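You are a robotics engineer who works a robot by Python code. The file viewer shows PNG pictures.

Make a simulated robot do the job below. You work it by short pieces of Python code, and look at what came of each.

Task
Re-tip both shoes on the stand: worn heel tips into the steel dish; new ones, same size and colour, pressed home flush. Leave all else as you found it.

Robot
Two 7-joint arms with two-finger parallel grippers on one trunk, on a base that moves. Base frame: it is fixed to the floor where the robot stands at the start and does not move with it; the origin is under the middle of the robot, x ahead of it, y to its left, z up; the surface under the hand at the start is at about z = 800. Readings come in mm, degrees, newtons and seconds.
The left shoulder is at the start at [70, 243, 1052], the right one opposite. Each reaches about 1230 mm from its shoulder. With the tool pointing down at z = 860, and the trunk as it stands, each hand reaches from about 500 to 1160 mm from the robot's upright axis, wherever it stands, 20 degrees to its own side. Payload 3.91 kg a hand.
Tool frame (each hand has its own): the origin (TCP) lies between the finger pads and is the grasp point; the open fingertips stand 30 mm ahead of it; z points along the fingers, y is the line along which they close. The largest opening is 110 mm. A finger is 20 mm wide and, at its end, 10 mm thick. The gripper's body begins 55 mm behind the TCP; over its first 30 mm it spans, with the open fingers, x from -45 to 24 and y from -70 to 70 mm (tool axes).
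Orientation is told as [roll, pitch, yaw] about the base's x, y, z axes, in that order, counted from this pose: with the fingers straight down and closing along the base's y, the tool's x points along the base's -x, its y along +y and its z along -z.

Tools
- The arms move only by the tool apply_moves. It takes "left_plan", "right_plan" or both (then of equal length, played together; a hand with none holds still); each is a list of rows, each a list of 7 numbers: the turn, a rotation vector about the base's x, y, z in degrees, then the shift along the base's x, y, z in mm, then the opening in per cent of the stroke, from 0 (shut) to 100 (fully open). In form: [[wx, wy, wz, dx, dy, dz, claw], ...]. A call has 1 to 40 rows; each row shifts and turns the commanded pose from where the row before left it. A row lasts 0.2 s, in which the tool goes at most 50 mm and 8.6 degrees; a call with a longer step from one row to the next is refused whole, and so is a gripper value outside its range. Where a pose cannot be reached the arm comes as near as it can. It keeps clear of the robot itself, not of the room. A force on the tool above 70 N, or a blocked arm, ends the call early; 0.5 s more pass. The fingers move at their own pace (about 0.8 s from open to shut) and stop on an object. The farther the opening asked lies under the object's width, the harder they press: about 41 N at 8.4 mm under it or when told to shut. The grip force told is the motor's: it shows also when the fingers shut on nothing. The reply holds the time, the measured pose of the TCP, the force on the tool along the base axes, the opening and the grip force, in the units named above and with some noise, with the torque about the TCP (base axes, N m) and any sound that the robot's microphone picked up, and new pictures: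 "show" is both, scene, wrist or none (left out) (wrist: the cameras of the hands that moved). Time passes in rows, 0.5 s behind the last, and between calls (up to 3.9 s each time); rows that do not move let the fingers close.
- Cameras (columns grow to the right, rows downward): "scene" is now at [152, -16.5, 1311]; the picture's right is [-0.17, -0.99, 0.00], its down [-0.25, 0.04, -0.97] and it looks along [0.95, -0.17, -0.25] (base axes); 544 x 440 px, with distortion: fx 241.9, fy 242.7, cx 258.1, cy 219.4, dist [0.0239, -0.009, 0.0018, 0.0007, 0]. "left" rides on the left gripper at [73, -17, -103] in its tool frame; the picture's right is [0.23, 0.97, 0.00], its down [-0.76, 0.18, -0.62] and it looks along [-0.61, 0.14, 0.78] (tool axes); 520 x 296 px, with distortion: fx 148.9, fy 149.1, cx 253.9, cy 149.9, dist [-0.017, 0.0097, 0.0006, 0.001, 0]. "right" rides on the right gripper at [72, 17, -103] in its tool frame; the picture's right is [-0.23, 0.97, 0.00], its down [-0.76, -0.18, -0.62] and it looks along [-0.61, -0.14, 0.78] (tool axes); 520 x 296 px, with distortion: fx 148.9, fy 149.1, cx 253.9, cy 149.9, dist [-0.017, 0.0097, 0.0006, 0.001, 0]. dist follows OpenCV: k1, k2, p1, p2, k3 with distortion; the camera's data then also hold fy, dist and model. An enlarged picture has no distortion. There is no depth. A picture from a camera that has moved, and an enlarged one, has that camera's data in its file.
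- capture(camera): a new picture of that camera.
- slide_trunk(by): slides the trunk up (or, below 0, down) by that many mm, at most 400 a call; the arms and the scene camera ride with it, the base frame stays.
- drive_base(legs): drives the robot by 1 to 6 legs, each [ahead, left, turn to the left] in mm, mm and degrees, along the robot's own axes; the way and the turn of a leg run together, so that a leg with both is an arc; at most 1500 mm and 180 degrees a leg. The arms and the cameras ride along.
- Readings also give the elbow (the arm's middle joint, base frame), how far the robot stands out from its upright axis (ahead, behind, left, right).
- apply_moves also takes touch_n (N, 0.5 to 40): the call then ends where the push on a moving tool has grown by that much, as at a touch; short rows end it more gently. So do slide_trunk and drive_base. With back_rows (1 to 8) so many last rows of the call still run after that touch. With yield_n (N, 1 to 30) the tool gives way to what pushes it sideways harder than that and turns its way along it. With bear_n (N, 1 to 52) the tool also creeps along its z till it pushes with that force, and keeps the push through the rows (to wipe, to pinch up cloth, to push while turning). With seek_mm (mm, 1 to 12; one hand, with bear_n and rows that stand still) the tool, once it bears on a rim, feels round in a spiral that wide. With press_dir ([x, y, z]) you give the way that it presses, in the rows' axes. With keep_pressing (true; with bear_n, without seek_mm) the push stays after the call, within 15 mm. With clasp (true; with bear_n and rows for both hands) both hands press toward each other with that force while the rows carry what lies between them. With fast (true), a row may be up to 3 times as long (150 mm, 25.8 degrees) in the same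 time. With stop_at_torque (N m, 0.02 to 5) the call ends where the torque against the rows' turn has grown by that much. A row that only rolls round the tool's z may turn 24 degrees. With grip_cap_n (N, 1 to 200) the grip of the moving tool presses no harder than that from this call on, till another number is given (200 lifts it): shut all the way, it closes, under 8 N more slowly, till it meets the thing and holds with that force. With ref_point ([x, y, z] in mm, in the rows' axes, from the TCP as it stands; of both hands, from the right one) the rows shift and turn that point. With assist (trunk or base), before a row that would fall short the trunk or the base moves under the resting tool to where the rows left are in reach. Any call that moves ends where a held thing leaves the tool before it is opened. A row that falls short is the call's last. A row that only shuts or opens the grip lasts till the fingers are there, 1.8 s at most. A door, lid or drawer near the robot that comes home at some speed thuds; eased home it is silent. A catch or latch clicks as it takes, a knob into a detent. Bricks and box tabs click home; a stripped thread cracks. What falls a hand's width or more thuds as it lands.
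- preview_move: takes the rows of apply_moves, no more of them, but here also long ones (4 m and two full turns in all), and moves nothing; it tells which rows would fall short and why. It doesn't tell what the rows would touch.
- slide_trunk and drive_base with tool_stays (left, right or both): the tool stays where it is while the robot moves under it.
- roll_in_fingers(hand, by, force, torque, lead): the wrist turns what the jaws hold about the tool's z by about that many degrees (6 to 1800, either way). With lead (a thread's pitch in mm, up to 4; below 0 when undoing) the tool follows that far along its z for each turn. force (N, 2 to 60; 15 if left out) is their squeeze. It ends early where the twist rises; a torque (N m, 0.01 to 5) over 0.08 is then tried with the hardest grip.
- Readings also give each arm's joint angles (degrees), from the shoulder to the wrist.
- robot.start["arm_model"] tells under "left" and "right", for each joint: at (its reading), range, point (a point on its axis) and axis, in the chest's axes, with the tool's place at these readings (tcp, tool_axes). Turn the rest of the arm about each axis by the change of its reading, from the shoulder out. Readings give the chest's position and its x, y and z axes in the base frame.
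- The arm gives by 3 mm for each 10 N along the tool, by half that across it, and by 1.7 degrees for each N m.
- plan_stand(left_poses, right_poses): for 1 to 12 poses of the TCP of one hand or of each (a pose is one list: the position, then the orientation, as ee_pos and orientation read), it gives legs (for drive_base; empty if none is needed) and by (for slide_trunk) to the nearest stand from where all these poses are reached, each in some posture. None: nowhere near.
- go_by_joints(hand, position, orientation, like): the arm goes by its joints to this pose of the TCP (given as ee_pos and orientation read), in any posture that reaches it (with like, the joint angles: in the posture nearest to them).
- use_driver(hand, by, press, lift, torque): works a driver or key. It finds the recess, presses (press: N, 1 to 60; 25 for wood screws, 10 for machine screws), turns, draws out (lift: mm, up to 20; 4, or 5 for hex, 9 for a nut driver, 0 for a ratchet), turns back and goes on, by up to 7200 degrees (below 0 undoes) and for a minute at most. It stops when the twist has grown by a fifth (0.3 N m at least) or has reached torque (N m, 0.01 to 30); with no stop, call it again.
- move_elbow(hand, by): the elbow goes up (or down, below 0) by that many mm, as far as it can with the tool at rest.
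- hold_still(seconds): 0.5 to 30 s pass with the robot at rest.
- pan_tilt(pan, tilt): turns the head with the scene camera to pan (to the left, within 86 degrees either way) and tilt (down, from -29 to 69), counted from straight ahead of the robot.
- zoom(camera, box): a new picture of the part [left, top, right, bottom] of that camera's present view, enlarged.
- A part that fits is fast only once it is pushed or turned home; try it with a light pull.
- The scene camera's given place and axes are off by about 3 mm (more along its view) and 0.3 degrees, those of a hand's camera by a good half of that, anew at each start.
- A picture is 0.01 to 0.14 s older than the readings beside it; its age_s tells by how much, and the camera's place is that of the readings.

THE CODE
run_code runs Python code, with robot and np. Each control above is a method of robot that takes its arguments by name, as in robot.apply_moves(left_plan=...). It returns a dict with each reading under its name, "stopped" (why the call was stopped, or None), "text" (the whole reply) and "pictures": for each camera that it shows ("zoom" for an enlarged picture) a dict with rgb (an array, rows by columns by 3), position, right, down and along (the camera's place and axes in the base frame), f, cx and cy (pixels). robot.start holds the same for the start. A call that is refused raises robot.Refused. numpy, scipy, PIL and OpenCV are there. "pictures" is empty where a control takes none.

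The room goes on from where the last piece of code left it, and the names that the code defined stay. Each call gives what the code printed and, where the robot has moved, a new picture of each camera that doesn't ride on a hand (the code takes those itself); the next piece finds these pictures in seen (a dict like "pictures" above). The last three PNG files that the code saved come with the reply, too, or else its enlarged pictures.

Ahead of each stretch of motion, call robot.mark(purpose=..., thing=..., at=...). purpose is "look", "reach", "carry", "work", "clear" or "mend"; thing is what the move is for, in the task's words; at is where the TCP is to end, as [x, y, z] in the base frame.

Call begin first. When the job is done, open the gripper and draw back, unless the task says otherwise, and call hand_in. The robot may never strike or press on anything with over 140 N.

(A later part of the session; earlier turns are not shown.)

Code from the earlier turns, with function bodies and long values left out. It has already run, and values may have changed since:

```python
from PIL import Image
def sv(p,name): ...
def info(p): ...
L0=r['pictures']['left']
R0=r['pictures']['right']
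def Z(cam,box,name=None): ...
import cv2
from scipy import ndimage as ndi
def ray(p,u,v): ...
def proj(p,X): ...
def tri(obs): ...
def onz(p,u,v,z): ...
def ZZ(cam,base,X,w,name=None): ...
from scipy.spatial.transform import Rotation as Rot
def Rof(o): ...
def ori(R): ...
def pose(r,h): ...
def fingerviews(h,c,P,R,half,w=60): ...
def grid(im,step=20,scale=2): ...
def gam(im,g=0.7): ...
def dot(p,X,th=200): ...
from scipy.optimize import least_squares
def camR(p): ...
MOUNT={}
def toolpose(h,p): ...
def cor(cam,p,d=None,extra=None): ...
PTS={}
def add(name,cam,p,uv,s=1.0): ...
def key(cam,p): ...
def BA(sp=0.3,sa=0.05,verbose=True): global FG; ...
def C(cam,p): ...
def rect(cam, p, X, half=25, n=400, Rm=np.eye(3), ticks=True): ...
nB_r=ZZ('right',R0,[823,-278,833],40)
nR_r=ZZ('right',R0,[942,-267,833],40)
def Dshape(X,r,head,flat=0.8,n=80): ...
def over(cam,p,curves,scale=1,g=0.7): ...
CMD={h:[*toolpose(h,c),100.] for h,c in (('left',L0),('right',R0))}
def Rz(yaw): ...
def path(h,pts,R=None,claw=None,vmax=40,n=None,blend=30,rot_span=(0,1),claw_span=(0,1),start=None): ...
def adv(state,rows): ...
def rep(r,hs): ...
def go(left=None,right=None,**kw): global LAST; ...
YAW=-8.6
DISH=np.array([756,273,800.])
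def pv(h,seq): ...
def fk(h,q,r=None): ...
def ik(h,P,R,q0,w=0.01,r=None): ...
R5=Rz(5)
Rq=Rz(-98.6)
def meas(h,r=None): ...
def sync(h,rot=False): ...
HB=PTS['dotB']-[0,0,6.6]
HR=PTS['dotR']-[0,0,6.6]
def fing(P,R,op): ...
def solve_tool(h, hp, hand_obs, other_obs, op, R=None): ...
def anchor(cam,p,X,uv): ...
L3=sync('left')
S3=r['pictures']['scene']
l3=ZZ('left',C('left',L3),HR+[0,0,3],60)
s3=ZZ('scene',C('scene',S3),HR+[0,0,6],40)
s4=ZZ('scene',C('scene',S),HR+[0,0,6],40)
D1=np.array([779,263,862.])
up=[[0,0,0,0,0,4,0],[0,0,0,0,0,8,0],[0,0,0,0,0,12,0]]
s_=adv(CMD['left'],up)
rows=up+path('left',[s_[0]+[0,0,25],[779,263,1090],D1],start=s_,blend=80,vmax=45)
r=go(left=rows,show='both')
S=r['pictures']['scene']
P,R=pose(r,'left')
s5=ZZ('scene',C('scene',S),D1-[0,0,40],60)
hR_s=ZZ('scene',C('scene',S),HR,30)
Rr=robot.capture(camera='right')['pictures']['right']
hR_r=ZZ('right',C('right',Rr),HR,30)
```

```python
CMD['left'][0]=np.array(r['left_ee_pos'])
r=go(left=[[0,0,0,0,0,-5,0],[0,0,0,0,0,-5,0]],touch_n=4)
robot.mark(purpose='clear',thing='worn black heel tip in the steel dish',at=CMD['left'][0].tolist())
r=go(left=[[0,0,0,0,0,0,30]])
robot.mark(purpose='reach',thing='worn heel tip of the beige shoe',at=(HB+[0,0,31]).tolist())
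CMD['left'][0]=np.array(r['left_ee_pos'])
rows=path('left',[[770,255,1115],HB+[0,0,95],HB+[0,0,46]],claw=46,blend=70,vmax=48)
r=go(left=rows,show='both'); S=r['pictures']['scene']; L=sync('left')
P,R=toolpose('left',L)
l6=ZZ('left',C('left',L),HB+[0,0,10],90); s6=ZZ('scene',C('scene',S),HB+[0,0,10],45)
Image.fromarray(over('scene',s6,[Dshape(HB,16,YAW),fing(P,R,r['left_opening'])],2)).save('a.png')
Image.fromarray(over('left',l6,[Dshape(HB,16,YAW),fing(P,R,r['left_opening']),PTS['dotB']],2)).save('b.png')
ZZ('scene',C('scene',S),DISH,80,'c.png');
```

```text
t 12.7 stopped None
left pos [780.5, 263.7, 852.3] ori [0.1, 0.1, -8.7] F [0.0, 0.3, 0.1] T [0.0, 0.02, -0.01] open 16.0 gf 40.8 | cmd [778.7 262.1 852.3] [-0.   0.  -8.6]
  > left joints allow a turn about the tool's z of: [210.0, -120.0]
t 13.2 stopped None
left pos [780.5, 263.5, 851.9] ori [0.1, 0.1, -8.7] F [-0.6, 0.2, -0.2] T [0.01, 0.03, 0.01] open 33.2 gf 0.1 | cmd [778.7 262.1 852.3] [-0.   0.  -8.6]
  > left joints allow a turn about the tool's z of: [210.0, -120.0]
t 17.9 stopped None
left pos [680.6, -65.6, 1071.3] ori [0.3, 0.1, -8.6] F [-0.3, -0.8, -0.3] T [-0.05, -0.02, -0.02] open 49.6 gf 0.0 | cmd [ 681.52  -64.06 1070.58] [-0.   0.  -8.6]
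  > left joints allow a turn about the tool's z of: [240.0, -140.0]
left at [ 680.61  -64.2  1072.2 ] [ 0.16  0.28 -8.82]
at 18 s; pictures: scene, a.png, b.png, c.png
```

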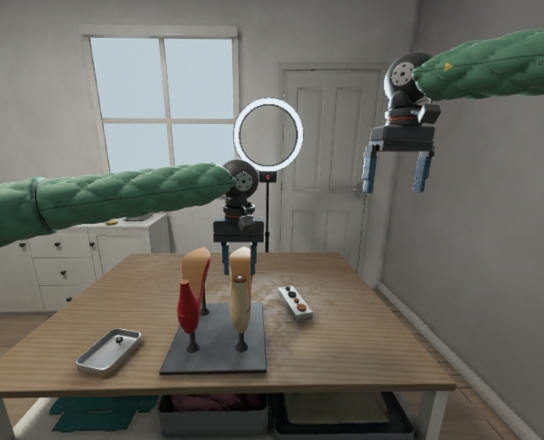

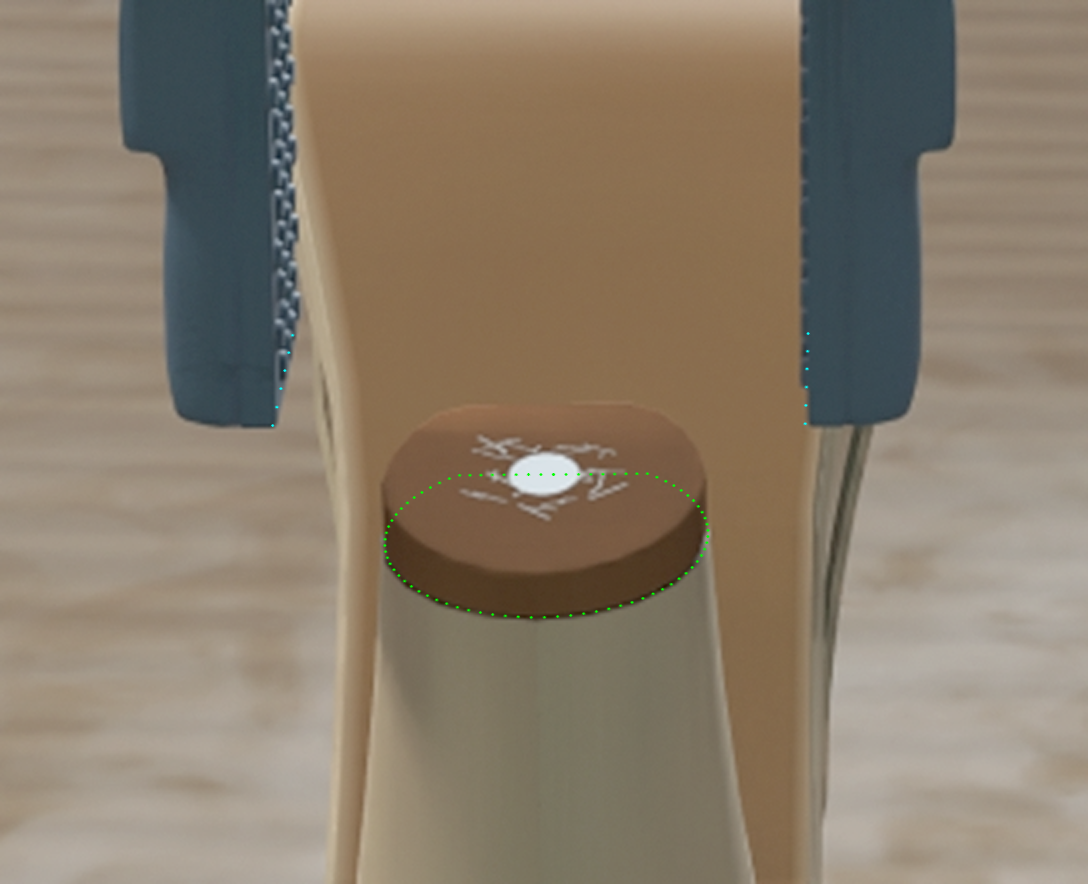

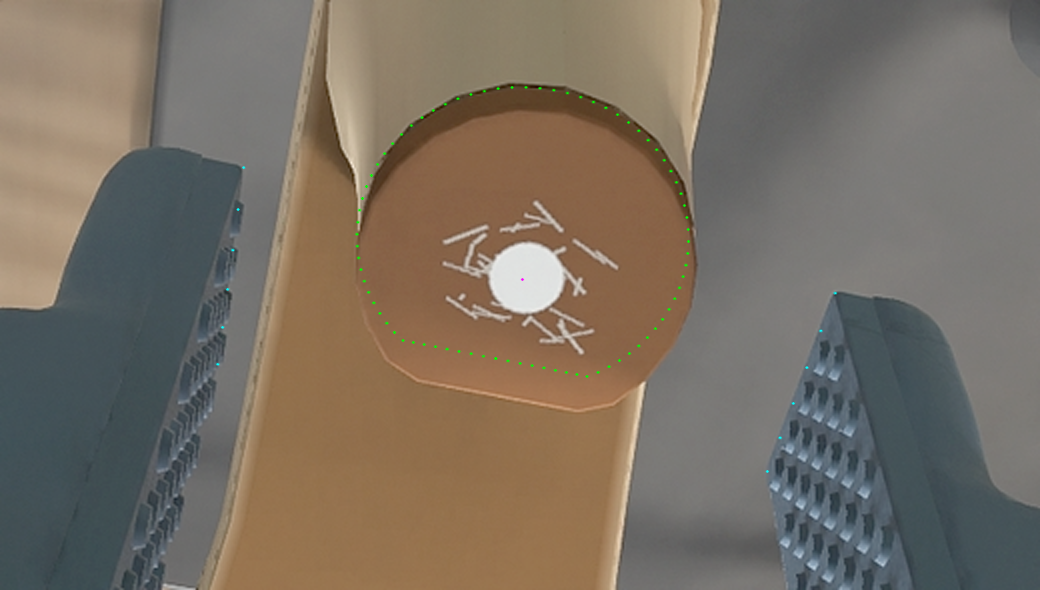

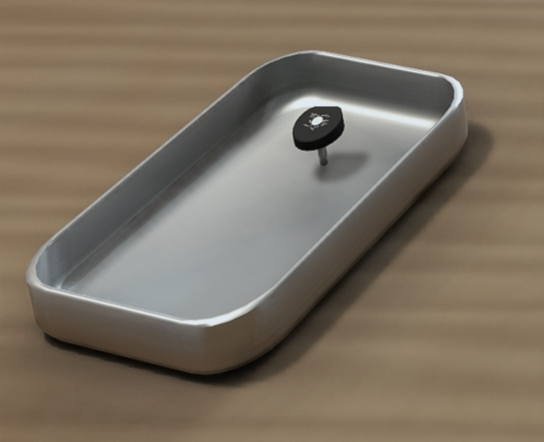

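```python
CMD['left'][0]=np.array([680.6,-64.5,1072.0])
r=go(left=path('left',[HB+[-0.3,0,31.8]],claw=36,n=3),show='both'); S=r['pictures']['scene']; L=sync('left')
P,R=toolpose('left',L)
l6=ZZ('left',C('left',L),HB+[0,0,4],80); s6=ZZ('scene',C('scene',S),HB+[0,0,6],40)
Image.fromarray(over('scene',s6,[Dshape(HB,16,YAW),fing(HB+[0,0,31],R,r['left_opening'])],2)).save('a.png')
Image.fromarray(over('left',l6,[Dshape(P-[0,0,31],16,YAW),fing(P,R,r['left_opening']),P-[0,0,31-6.6]],2)).save('b.png')
```

```text
t 19.0 stopped None
left pos [682.2, -65.4, 1054.9] ori [0.0, 0.2, -8.6] F [-0.9, 0.0, 0.4] T [-0.04, 0.05, -0.01] open 39.7 gf 0.1 | cmd [ 681.22  -64.06 1056.38] [-0.   0.  -8.6]
  > left joints allow a turn about the tool's z of: [240.0, -140.0]
left at [ 682.11  -63.22 1054.24] [-0.15  0.33 -8.66]
at 19 s; pictures: scene, a.png, b.png
```

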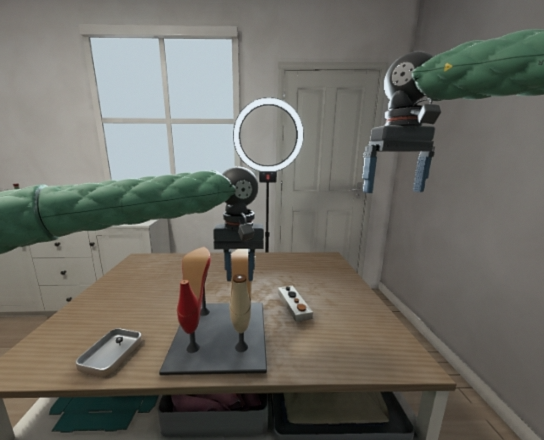

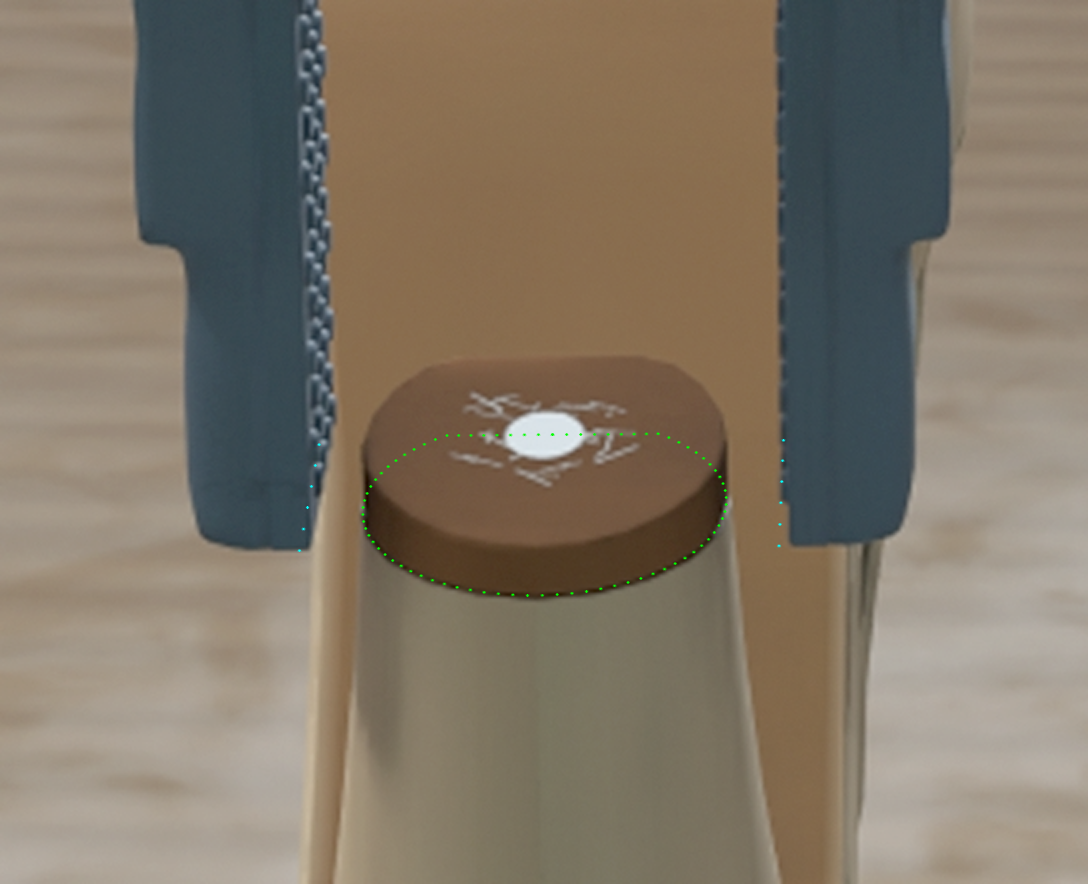

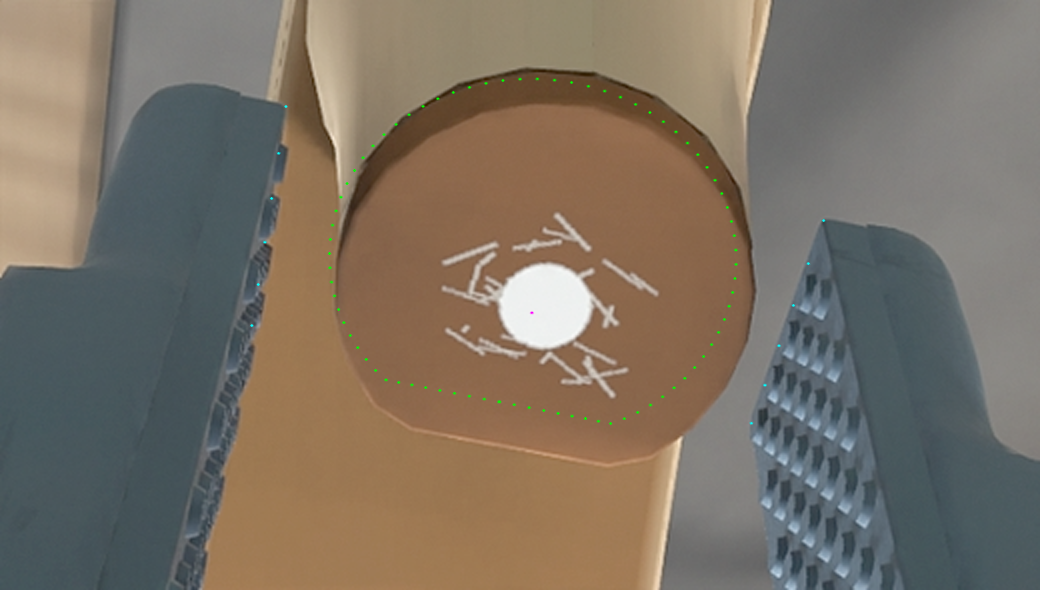

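```python
r=go(left=[[0,0,0,-0.2,0.7,0.1,0],[0,0,0,0,0,0,0],[0,0,0,0,0,0,0]])
robot.mark(purpose='work',thing='worn heel tip of the beige shoe',at=(HB+[0,0,65]).tolist())
r=go(left=[[0,0,0,0,0,2,0]]*6,show='both'); S=r['pictures']['scene']
s4=ZZ('scene',C('scene',S),HB+[0,0,6],40)
Image.fromarray(over('scene',s4,[Dshape(HB,16,YAW)],2)).save('a.png')
```

```text
t 20.1 stopped None
left pos [681.2, -64.8, 1057.0] ori [-0.1, -0.3, -8.6] F [0.1, -0.1, 0.2] T [-0.05, -0.01, -0.01] open 30.0 gf 40.7 | cmd [ 681.91  -62.52 1054.34] [-0.   0.  -8.6]
  > left joints allow a turn about the tool's z of: [240.0, -140.0]
t 21.6 stopped None
left pos [679.2, -64.6, 1069.9] ori [0.0, -0.4, -8.7] F [0.7, -0.3, 1.0] T [-0.01, 0.0, 0.0] open 30.0 gf 41.1 | cmd [ 681.91  -62.52 1066.34] [-0.   0.  -8.6]
  > left joints allow a turn about the tool's z of: [240.0, -140.0]
  > heard: pop
at 22 s; pictures: scene, a.png
```

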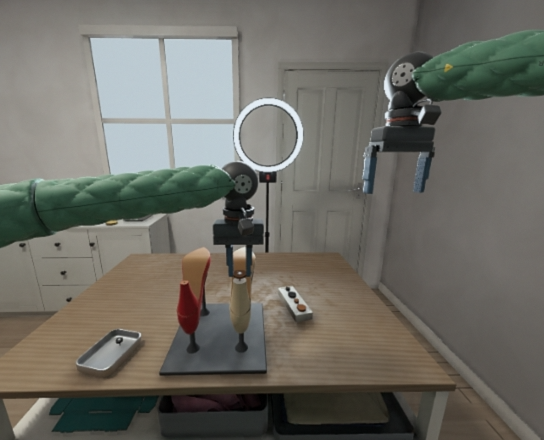

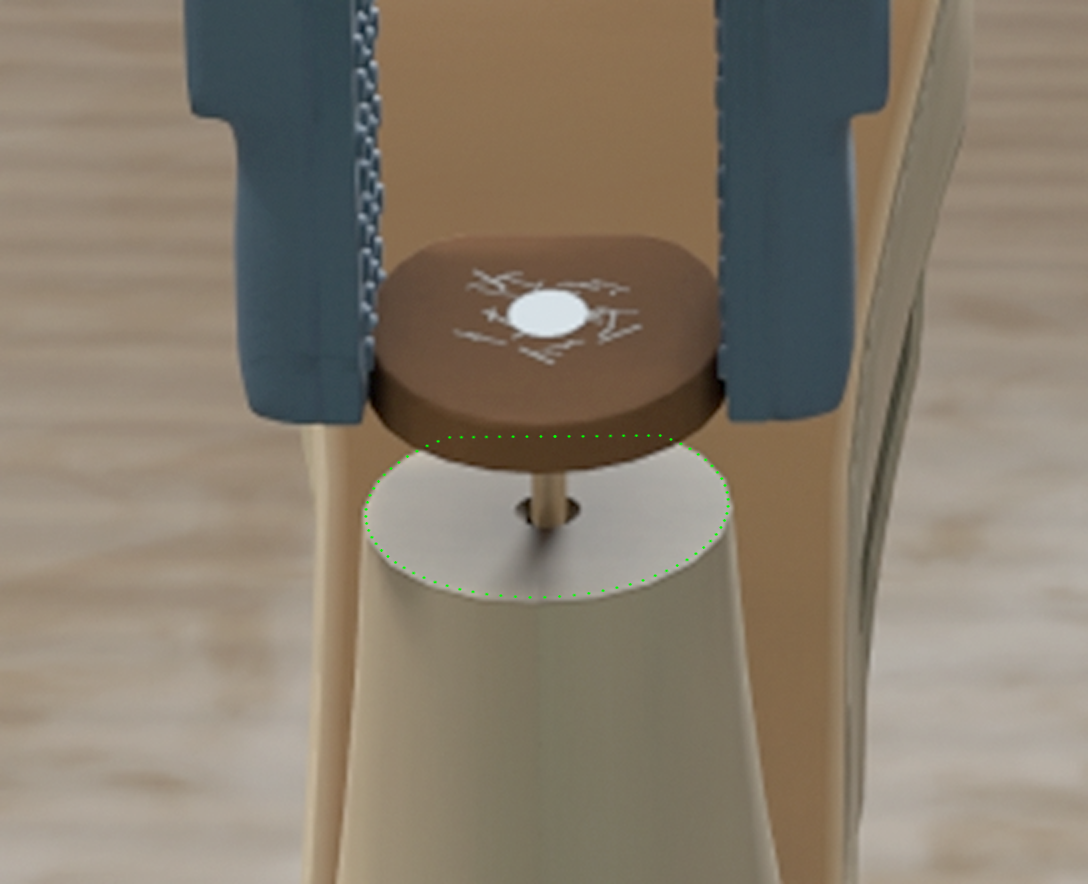

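```python
def camat(h,P,R):
    t,M=MOUNT[h]; q=dict(L0 if h=='left' else R0); q['position']=np.array(P)+R@t; q['right'],q['down'],q['along']=(R@M).T; return q
for P,y in (([737,290,1060],-30),([720,290,1080],-30),([700,290,1080],-23),([690,290,1060],-23),([670,290,1060],-23),([720,290,1060],-35)):
    q=camat('left',P,Rz(y)); print(P,y,proj(q,[HR,HR+[0,0,35],HB,HB+[0,0,35]]).round().tolist())
D2=np.array([737,281,858.])
robot.mark(purpose='carry',thing='worn brown heel tip to the steel dish',at=[737,281,851])
CMD['left'][0]=np.array(r['left_ee_pos'])
up=[[0,0,0,0.5,0,5,0],[0,0,0,0,0,10,0]]
s_=adv(CMD['left'],up)
rows=up+path('left',[s_[0]+[0,0,30],[737,281,1115],D2],Rz(-23),start=s_,blend=90,vmax=45,rot_span=(0.1,0.9))
r=go(left=rows)
CMD['left'][0]=np.array(r['left_ee_pos'])
r=go(left=path('left',[[*CMD['left'][0][:2],851.5]],n=2),touch_n=4,show='both'); S=r['pictures']['scene']
ZZ('scene',C('scene',S),DISH+[0,0,20],80,'a.png');
hB_s=ZZ('scene',C('scene',S),HB,30); Rr=robot.capture(camera='right')['pictures']['right']; hB_r=ZZ('right',C('right',Rr),HB,36)
hR_s=ZZ('scene',C('scene',S),HR,30); hR_r=ZZ('right',C('right',Rr),HR,30)
Image.fromarray(np.vstack([np.hstack([over('scene',hB_s,[Dshape(HB,16,YAW),HB])[70:365],over('right',hB_r,[Dshape(HB,16,YAW),HB])]),np.hstack([over('scene',hR_s,[Dshape(HR,9,YAW),HR])[70:365],over('right',hR_r,[Dshape(HR,9,YAW),HR])])])).save('b.png')
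```

```text
[737, 290, 1060] -30 [[55.0, 141.0], [12.0, 163.0], [-49.0, 159.0], [-134.0, 185.0]]
[720, 290, 1080] -30 [[86.0, 143.0], [58.0, 161.0], [1.0, 158.0], [-48.0, 178.0]]
[700, 290, 1080] -23 [[82.0, 138.0], [52.0, 156.0], [-24.0, 144.0], [-88.0, 164.0]]
[690, 290, 1060] -23 [[74.0, 154.0], [40.0, 176.0], [-40.0, 160.0], [-119.0, 187.0]]
[670, 290, 1060] -23 [[88.0, 165.0], [60.0, 188.0], [-14.0, 171.0], [-74.0, 197.0]]
[720, 290, 1060] -35 [[86.0, 164.0], [57.0, 186.0], [11.0, 183.0], [-34.0, 208.0]]
t 26.5 stopped None
left pos [739.7, 281.0, 857.5] ori [0.0, 0.2, -22.7] F [0.3, 0.1, 0.7] T [0.01, 0.02, -0.01] open 30.0 gf 41.0 | cmd [737. 281. 858.] [ -0.   0. -23.]
  > left joints allow a turn about the tool's z of: [200.0, -140.0]
t 27.3 stopped None
left pos [739.5, 280.9, 850.8] ori [0.0, 0.2, -22.7] F [-0.5, -0.4, 0.2] T [0.02, 0.01, -0.02] open 30.0 gf 40.6 | cmd [739.7 281.  851.5] [ -0.   0. -23.]
  > left joints allow a turn about the tool's z of: [200.0, -140.0]
at 27 s; pictures: scene, a.png, b.png
```

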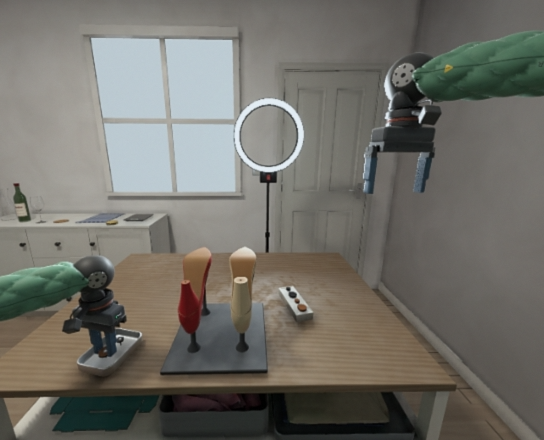

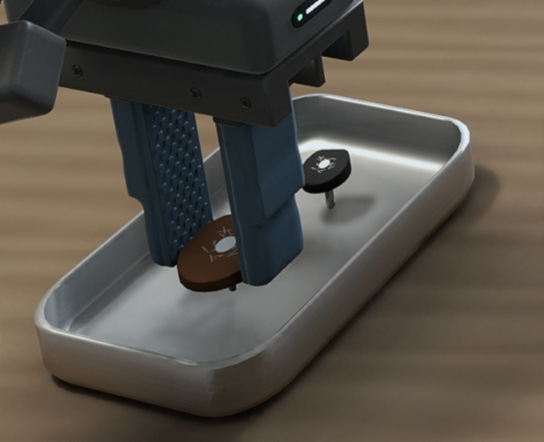

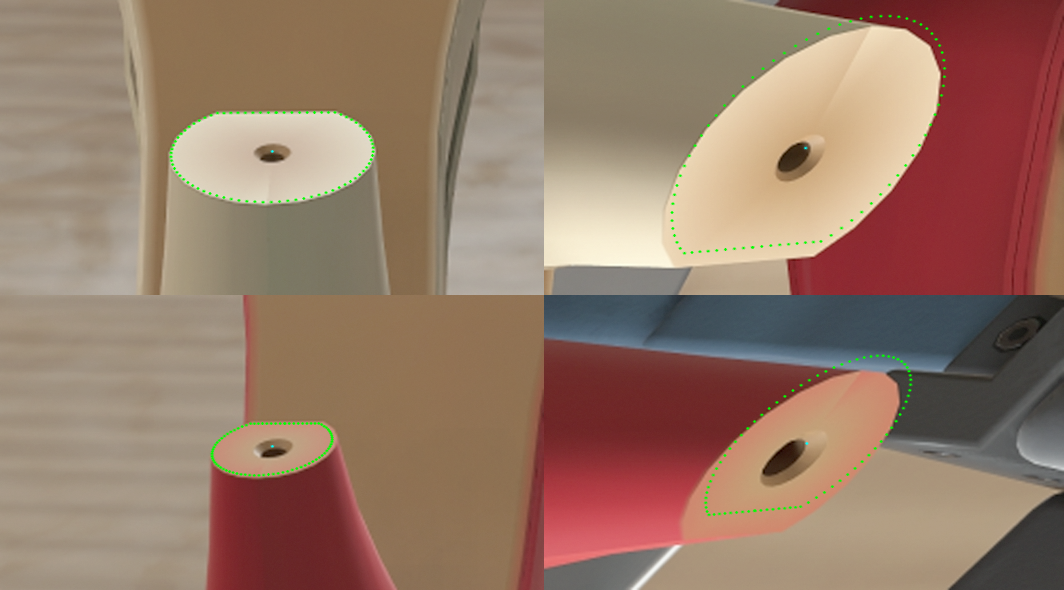

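```python
PK=[725,300,1095]; yk=-37
q=camat('left',PK,Rz(yk)); print(proj(q,[HR,HR+[0,0,30],HB,HB+[0,0,30]]).round().tolist())
robot.mark(purpose='clear',thing='worn brown heel tip in the steel dish',at=PK)
r=go(left=[[0,0,0,0,0,0,41]])
r=go(left=path('left',[CMD['left'][0]+[0,0,60],PK],Rz(yk),vmax=48,rot_span=(0.2,1)),show='both'); S=r['pictures']['scene']; LP=sync('left')
sv(LP,'a.png'); ZZ('scene',C('scene',S),DISH+[0,0,10],80,'b.png');
nB_s=ZZ('scene',C('scene',S),[823,-278,833],30); nR_s=ZZ('scene',C('scene',S),[942,-267,833],30)
NB=np.array([822.6,-277.6,833.3]); NR=np.array([942.1,-267.2,833.3])
cb=[Dshape(NB,16,95),Dshape(NB-[0,0,8],16,95)]; cr=[Dshape(NR,9,95),Dshape(NR-[0,0,8],9,95)]
Image.fromarray(np.vstack([np.hstack([over('scene',nB_s,cb)[70:365],over('right',nB_r,cb)]),np.hstack([over('scene',nR_s,cr)[70:365],over('right',nR_r,cr)])])).save('c.png')
```

```text
[[104.0, 151.0], [86.0, 165.0], [44.0, 170.0], [19.0, 185.0]]
t 27.8 stopped None
left pos [739.2, 280.9, 850.3] ori [0.2, -0.3, -22.7] F [0.0, 0.1, 0.3] T [0.0, 0.0, -0.02] open 45.0 gf 0.1 | cmd [739.7 281.  851.5] [ -0.   0. -23.]
  > left joints allow a turn about the tool's z of: [200.0, -140.0]
t 29.7 stopped None
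left pos [721.9, 299.5, 1093.2] ori [0.0, -0.1, -36.8] F [-0.6, -0.3, -0.2] T [0.03, 0.01, -0.04] open 45.0 gf 0.1 | cmd [ 725.  300. 1095.] [ -0.   0. -37.]
  > left joints allow a turn about the tool's z of: [190.0, -160.0]
left at [ 722.98  299.88 1092.99] [ -0.14  -0.02 -36.91]
at 30 s; pictures: scene, a.png, b.png, c.png
```

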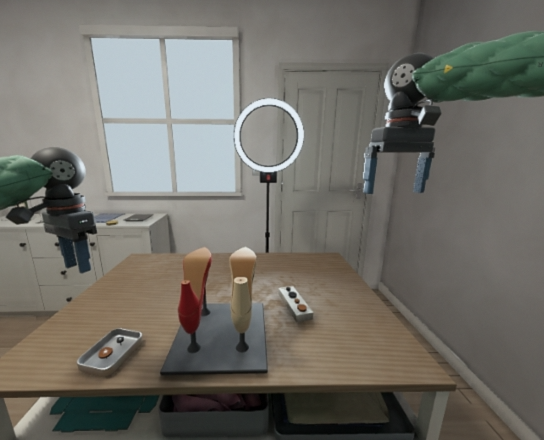

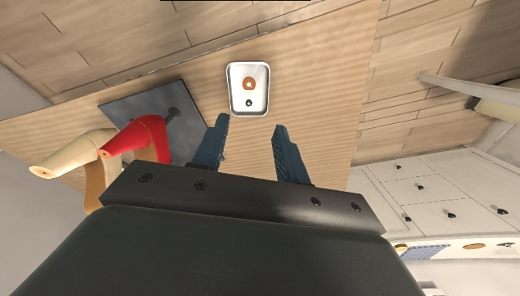

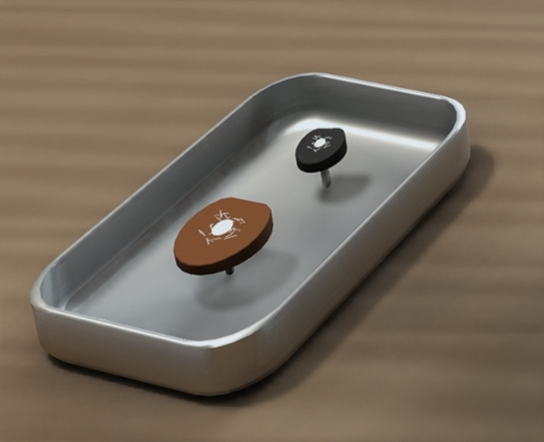

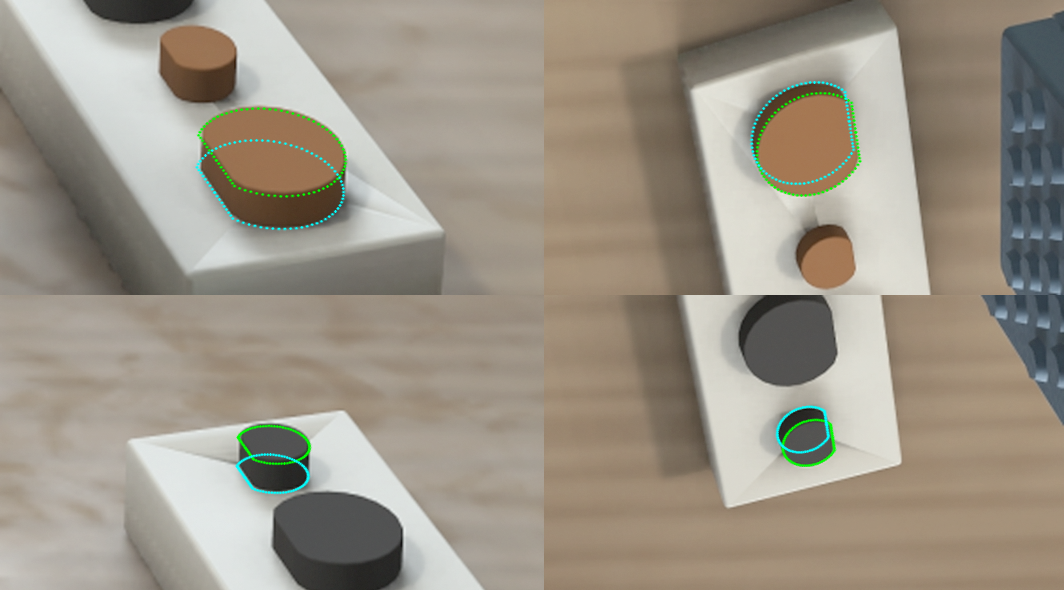

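```python
robot.mark(purpose='reach',thing='new large brown heel tip',at=[822.5,-276,858])
q1,_=ik('right',np.array([822.5,-276,980]),R5,np.array([108,46,-105,95,-78,88,-139.]))
try:
    r=robot.go_by_joints(hand='right',position=[822.5,-276,980],orientation=[0,0,5],like=q1.tolist()); LAST=r
    print(r['text'])
    CMD['right']=[np.array(r['right_ee_pos']),R5,100.]
    pv('right',[([822.5,-276,858],R5),([822,-276,1100],Rz(-30)),(HB+[0,0,80],Rq),(HB+[0,0,31],Rq),(HB+[0,0,80],Rq),([900,-267,1100],Rz(-30)),([942,-266,858],R5),([920,-260,1100],Rz(-30)),(HR+[0,0,80],Rq),(HR+[0,0,31],Rq)])
except robot.Refused as e: print('refused',e)
```

```text
t: 38.7
left_ee_pos: [722.1, 300.0, 1093.1]
left_orientation: [0.0, -0.1, -36.8]
left_force: [0.0, -0.4, 1.2]
left_torque: [0.0, -0.02, -0.01]
left_opening: 45.0
left_gripper_force: 0.1
left_joint angles: [106.9, 54.9, -85.3, 106.0, 104.3, -104.5, 16.5]
left_elbow: [397.1, 662.5, 1155.7]
right_ee_pos: [822.4, -275.9, 981.2]
right_orientation: [0.1, 0.2, 4.9]
right_force: [0.4, 0.0, -0.5]
right_torque: [0.0, 0.0, -0.02]
right_opening: 110.0
right_gripper_force: 0.1
right_joint angles: [107.6, 47.6, -101.0, 95.8, -78.4, 90.6, -137.8]
right_elbow: [445.7, -614.9, 1161.1]
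trunk travel left (down, up): [-497.0, 443.0]
robot x, y, heading: [-2.3, 3.3, 0.1]
stands out: [879.0, 270.0, 750.0, 708.0]
chest position: [11.0, 0.6, 1051.3]
chest axes: [[1.0, 0.0, -0.0096], [0.0, 1.0, -0.0003], [0.0096, 0.0003, 1.0]]
head pan, tilt: [-9.9, 14.0]
every row is in reach
at 39 s; pictures: scene
```

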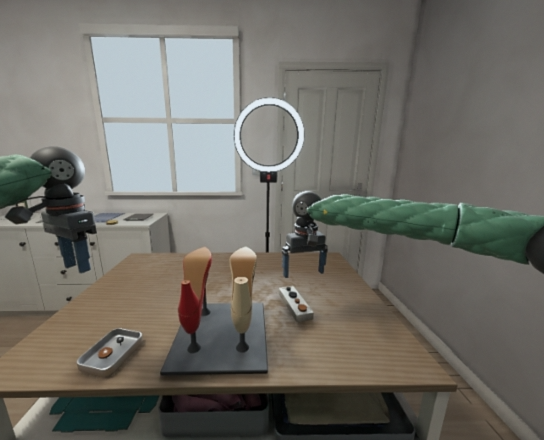

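```python
R1=robot.capture(camera='right')['pictures']['right']; S=robot.capture(camera='scene')['pictures']['scene']
print(toolpose('right',R1)[0])
nB_r1=ZZ('right',C('right',R1),NB,50); nR_r1=ZZ('right',C('right',R1),NR,30)
def edgepts(q,X,N,wpx=10):
    # for 3D outline points X with outward 3D normals N: strongest colour edge along the projected normal
    im=cv2.GaussianBlur(np.sqrt(q['rgb'].astype(np.float32)),(0,0),1.0)
    uv=proj(q,X); T=np.cross([0,0,1.],N); t=proj(q,X+0.1*T)-uv; t/=np.linalg.norm(t,axis=1)[:,None]; n=np.stack([t[:,1],-t[:,0]],1)
    s=np.arange(-wpx,wpx+.01,.25); G=(uv[:,None]+s[None,:,None]*n[:,None])
    prof=np.stack([ndi.map_coordinates(im[...,c],[G[...,1],G[...,0]],order=3,mode='nearest') for c in range(3)],-1)
    g=np.linalg.norm(np.gradient(prof,axis=1),axis=2); i=g.argmax(1)
    return uv+s[i][:,None]*n,n,g.max(1)*((i>0)&(i<len(s)-1))
def Dpts(X,r,head,flat=0.8,n=72):
    a=np.linspace(0,2*np.pi,n,endpoint=False); a=a[np.abs(np.cos(a)-flat)>0.05]
    x=np.minimum(r*np.cos(a),flat*r); y=r*np.sin(a); fl=np.cos(a)>flat
    N=np.stack([np.where(fl,1,np.cos(a)),np.where(fl,0,np.sin(a)),0*a],1); M=Rot.from_euler('z',head,degrees=True).as_matrix()
    return np.array(X)+np.stack([x,y,0*x],1)@M.T,N@M.T
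def fitD(qs,X,r,head,free=(0,1,2,3,4),flat=0.8,ws=(10,5,3)):
    v=np.array([*X,r,head,flat],float); free=list(free)
    for w in ws:
        E=[edgepts(q,*Dpts(v[:3],v[3],v[4]),w) for q in qs]
        def f(x):
            u=v.copy(); u[free]=x; Xs,_=Dpts(u[:3],u[3],u[4])
            return np.concatenate([((proj(q,Xs)-e)*n).sum(1)*(g>0.2*np.median(g)) for q,(e,n,g) in zip(qs,E)])
        s=least_squares(f,v[free],loss='soft_l1',f_scale=0.7); v[free]=s.x
    print('fit',v,'rms px',np.sqrt(np.mean(s.fun**2)).round(2)); return v
vB=fitD([C('right',nB_r1),C('scene',nB_s)],NB,16,95); vR=fitD([C('right',nR_r1),C('scene',nR_s)],NR,9,95)
cb=[Dshape(vB[:3],16,vB[4]),Dshape(vB[:3]-[0,0,8],16,vB[4])]; cr=[Dshape(vR[:3],9,vR[4]),Dshape(vR[:3]-[0,0,8],9,vR[4])]
Image.fromarray(np.vstack([np.hstack([over('scene',nB_s,cb)[70:365],over('right',nB_r1,cb)]),np.hstack([over('scene',nR_s,cr)[70:365],over('right',nR_r1,cr)])])).save('c.png')
sv(R1,'a.png')
```

```text
[ 823.04 -276.2   980.84]
fit [ 823.47 -277.59  833.47   16.01   95.57    0.8 ] rms px 1.04
fit [ 943.77 -267.15  833.25    9.19   92.4     0.8 ] rms px 0.87
at 39 s; pictures: c.png, a.png
```

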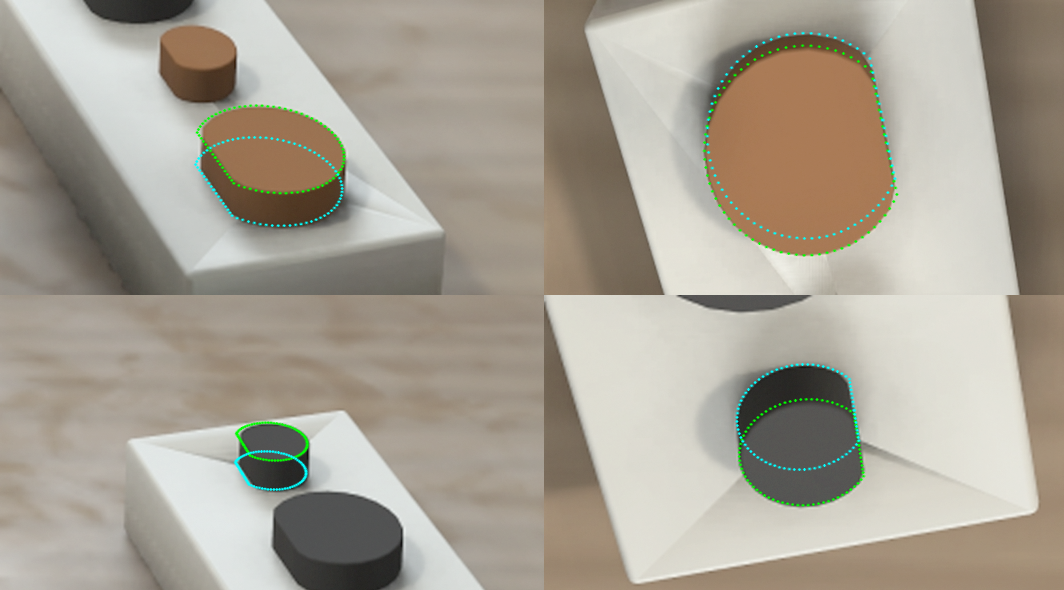

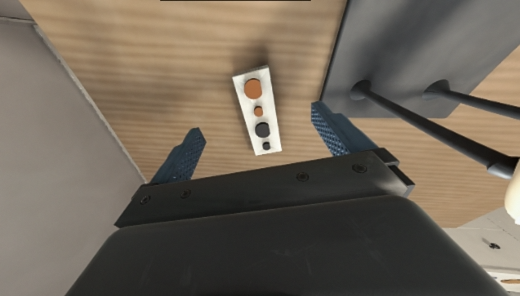

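```python
NB=np.array([823.5,-277.6,833.3]); NR=np.array([943.3,-267.15,833.3]); nrm=np.array([np.cos(np.radians(95)),np.sin(np.radians(95)),0])
GB=NB-1.6*nrm+[0,0,23.8]; GR=NR-0.9*nrm+[0,0,23.8]
robot.mark(purpose='reach',thing='new large brown heel tip',at=GB.tolist())
r=go(right=path('right',[GB+[0,0,12]],claw=38,n=6),show='both'); S=r['pictures']['scene']; Rr=sync('right')
def look_pick(X,rad,w):
    global a_,b_
    P,R=toolpose('right',Rr)
    a_=ZZ('right',C('right',Rr),X,w); b_=ZZ('scene',C('scene',S),X,30)
    cb=[Dshape(X,rad,95),fing(P,R,r['right_opening']),Dshape(X-[0,0,8],rad,95)]
    Image.fromarray(over('scene',b_,cb,2)).save('a.png'); Image.fromarray(over('right',a_,cb,2)).save('b.png')
look_pick(NB,16,80)
```

```text
t 40.3 stopped None
right pos [822.7, -278.5, 869.1] ori [-0.1, 0.1, 4.9] F [0.1, -0.2, -0.2] T [0.03, 0.03, 0.01] open 41.7 gf 0.0 | cmd [ 823.64 -279.19  869.1 ] [0. 0. 5.]
  > right joints allow a turn about the tool's z of: [310.0, -30.0]
right at [ 822.76 -280.49  868.84] [-0.38 -0.02  4.88]
at 40 s; pictures: scene, a.png, b.png
```

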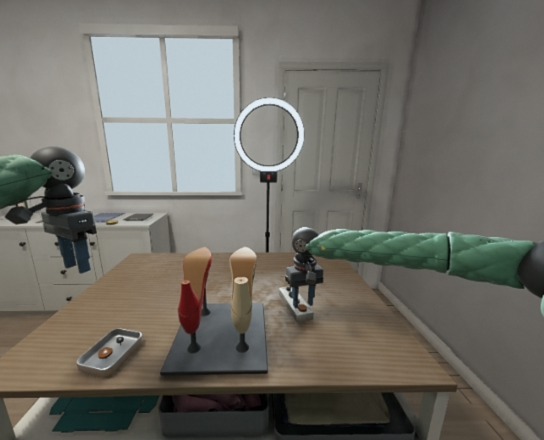

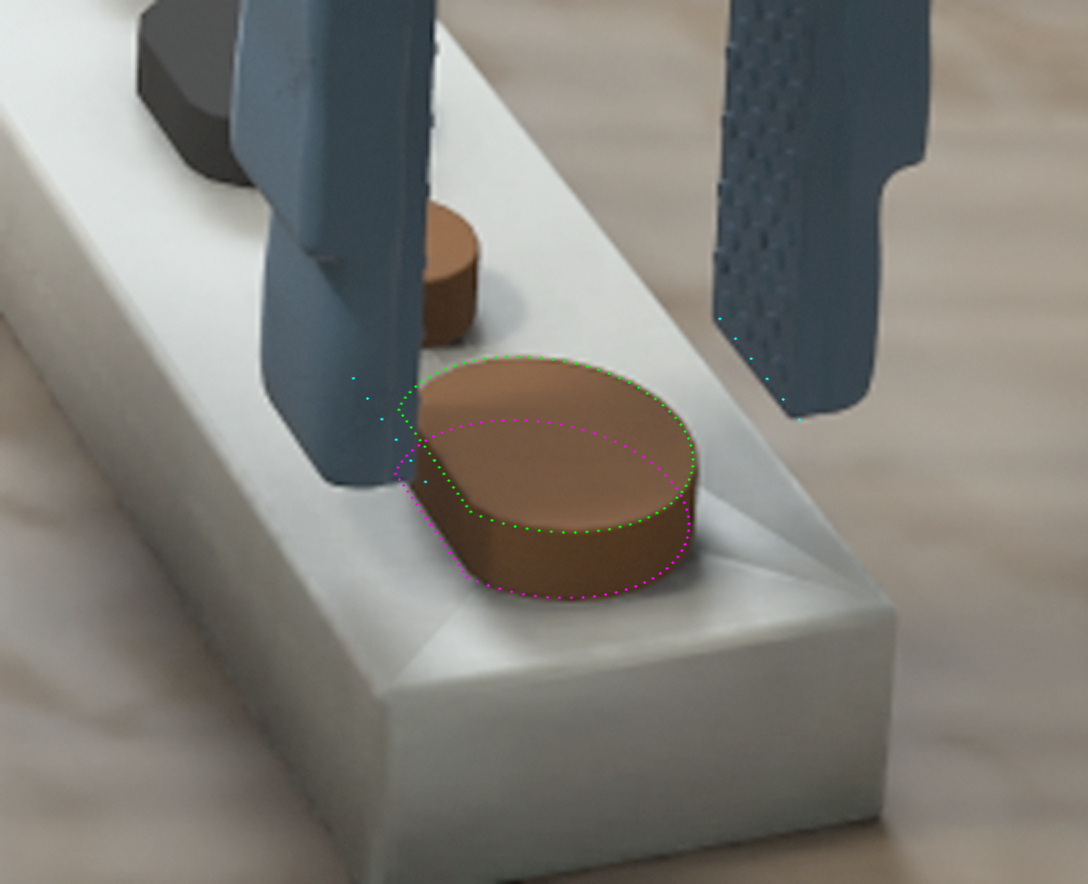

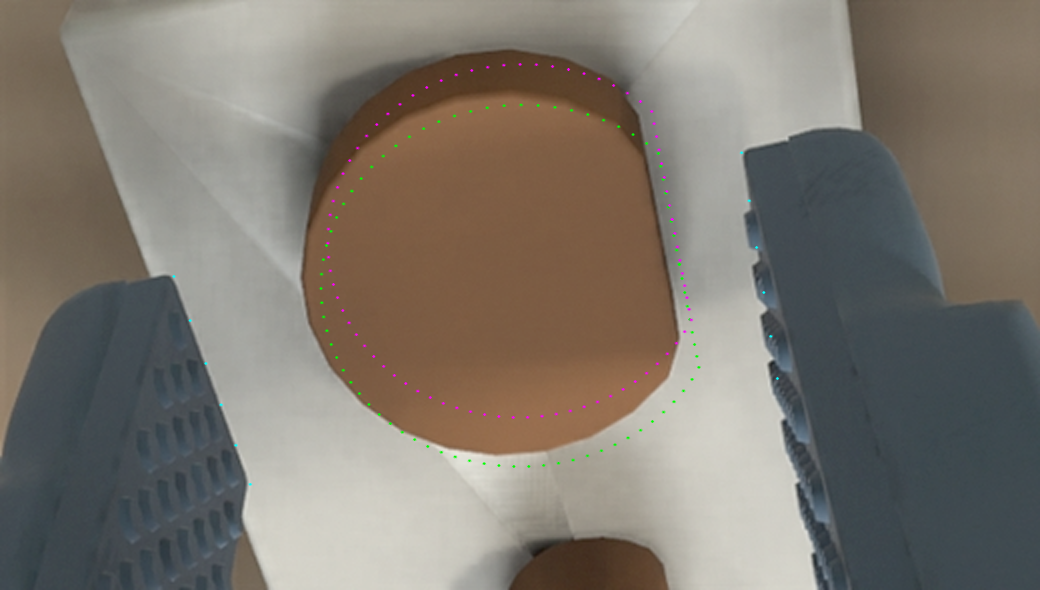

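```python
CMD['right'][0]=np.array([823.6,-279.2,868.4])
r=go(right=path('right',[GB+[0,0,0.5]],claw=33,n=3),show='both'); S=r['pictures']['scene']; Rr=sync('right')
look_pick(NB,16,80)
v=fitD([C('right',a_)],NB,16,95,free=(0,1,4),ws=(14,6,3)); print(toolpose('right',Rr)[0]+NB-v[:3])
```

```text
t 41.2 stopped None
right pos [824.1, -278.5, 857.4] ori [-0.1, 0.2, 5.0] F [-0.2, -1.0, -0.8] T [0.01, 0.05, 0.01] open 36.4 gf 0.1 | cmd [ 823.64 -279.19  857.6 ] [0. 0. 5.]
  > right joints allow a turn about the tool's z of: [310.0, -30.0]
right at [ 824.53 -278.73  856.6 ] [-0.31  0.15  4.86]
fit [ 823.17 -277.17  833.3    16.     93.81    0.8 ] rms px 1.13
[ 824.86 -279.16  856.6 ]
at 41 s; pictures: scene, a.png, b.png
```

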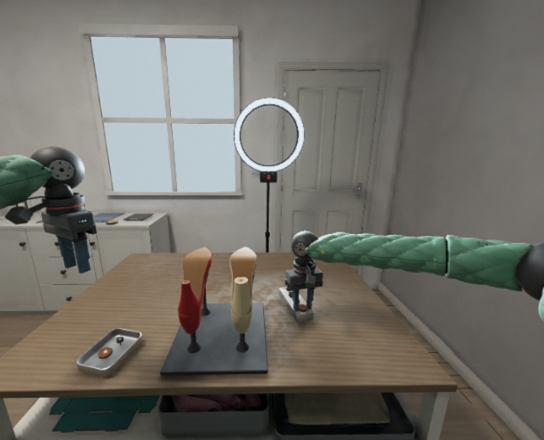

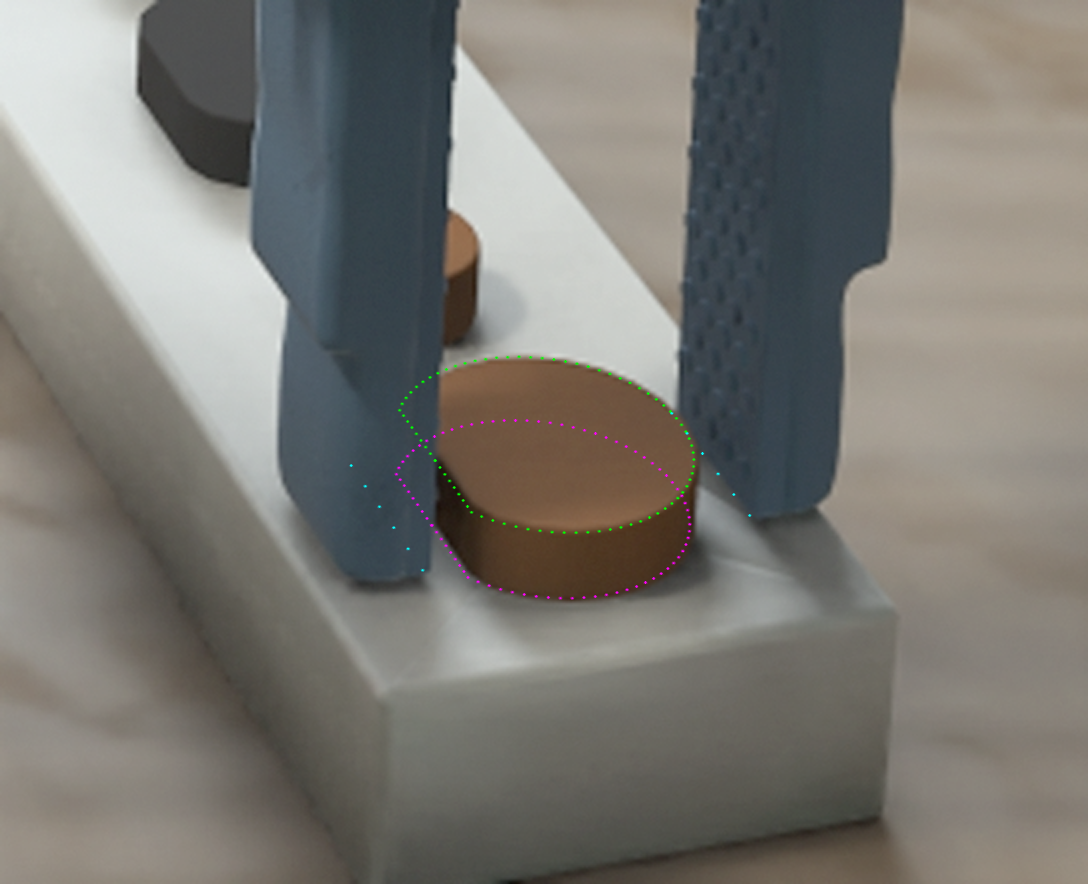

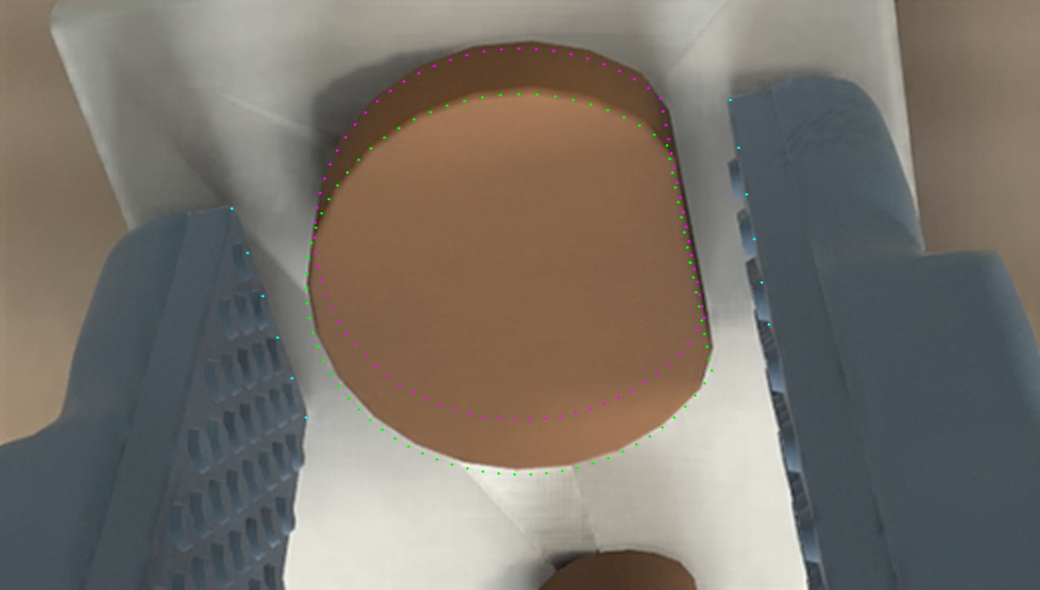

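```python
r=go(right=[[0,0,0,0,0,0,0]])
robot.mark(purpose='carry',thing='new large brown heel tip to the beige shoe',at=(HB+[0,0,52]).tolist())
r=go(right=[[0,0,0,0,0,z,0] for z in (2,4,6,8,10)],show='both'); S=r['pictures']['scene']; Rr=sync('right')
P,R=toolpose('right',Rr); X=P+R@np.array([1,1.6,23.3])
look_pick(X,16,80)
v=fitD([C('right',a_)],X,16,95,free=(0,1,4),ws=(14,6,3)); print(R.T@(v[:3]-P))
ZZ('scene',C('scene',S),NB+[20,0,10],55,'a.png');
```

```text
t 41.8 stopped None
right pos [823.9, -278.6, 857.2] ori [0.4, 0.1, 4.9] F [0.2, 1.0, 0.5] T [-0.02, -0.02, -0.01] open 27.0 gf 40.9 | cmd [ 824.53 -278.73  856.6 ] [0. 0. 5.]
  > right joints allow a turn about the tool's z of: [310.0, -30.0]
t 43.2 stopped None
right pos [823.8, -279.1, 886.1] ori [0.4, 0.1, 4.9] F [0.5, 0.1, 0.5] T [0.01, -0.02, 0.01] open 26.8 gf 41.3 | cmd [ 824.53 -278.73  886.6 ] [0. 0. 5.]
  > right joints allow a turn about the tool's z of: [310.0, -30.0]
right at [ 824.21 -279.5   887.86] [0.13 0.08 4.96]
fit [ 823.14 -278.31  864.56   16.     85.67    0.8 ] rms px 1.28
[ 0.93  1.23 23.3 ]
at 43 s; pictures: scene, b.png, a.png
```

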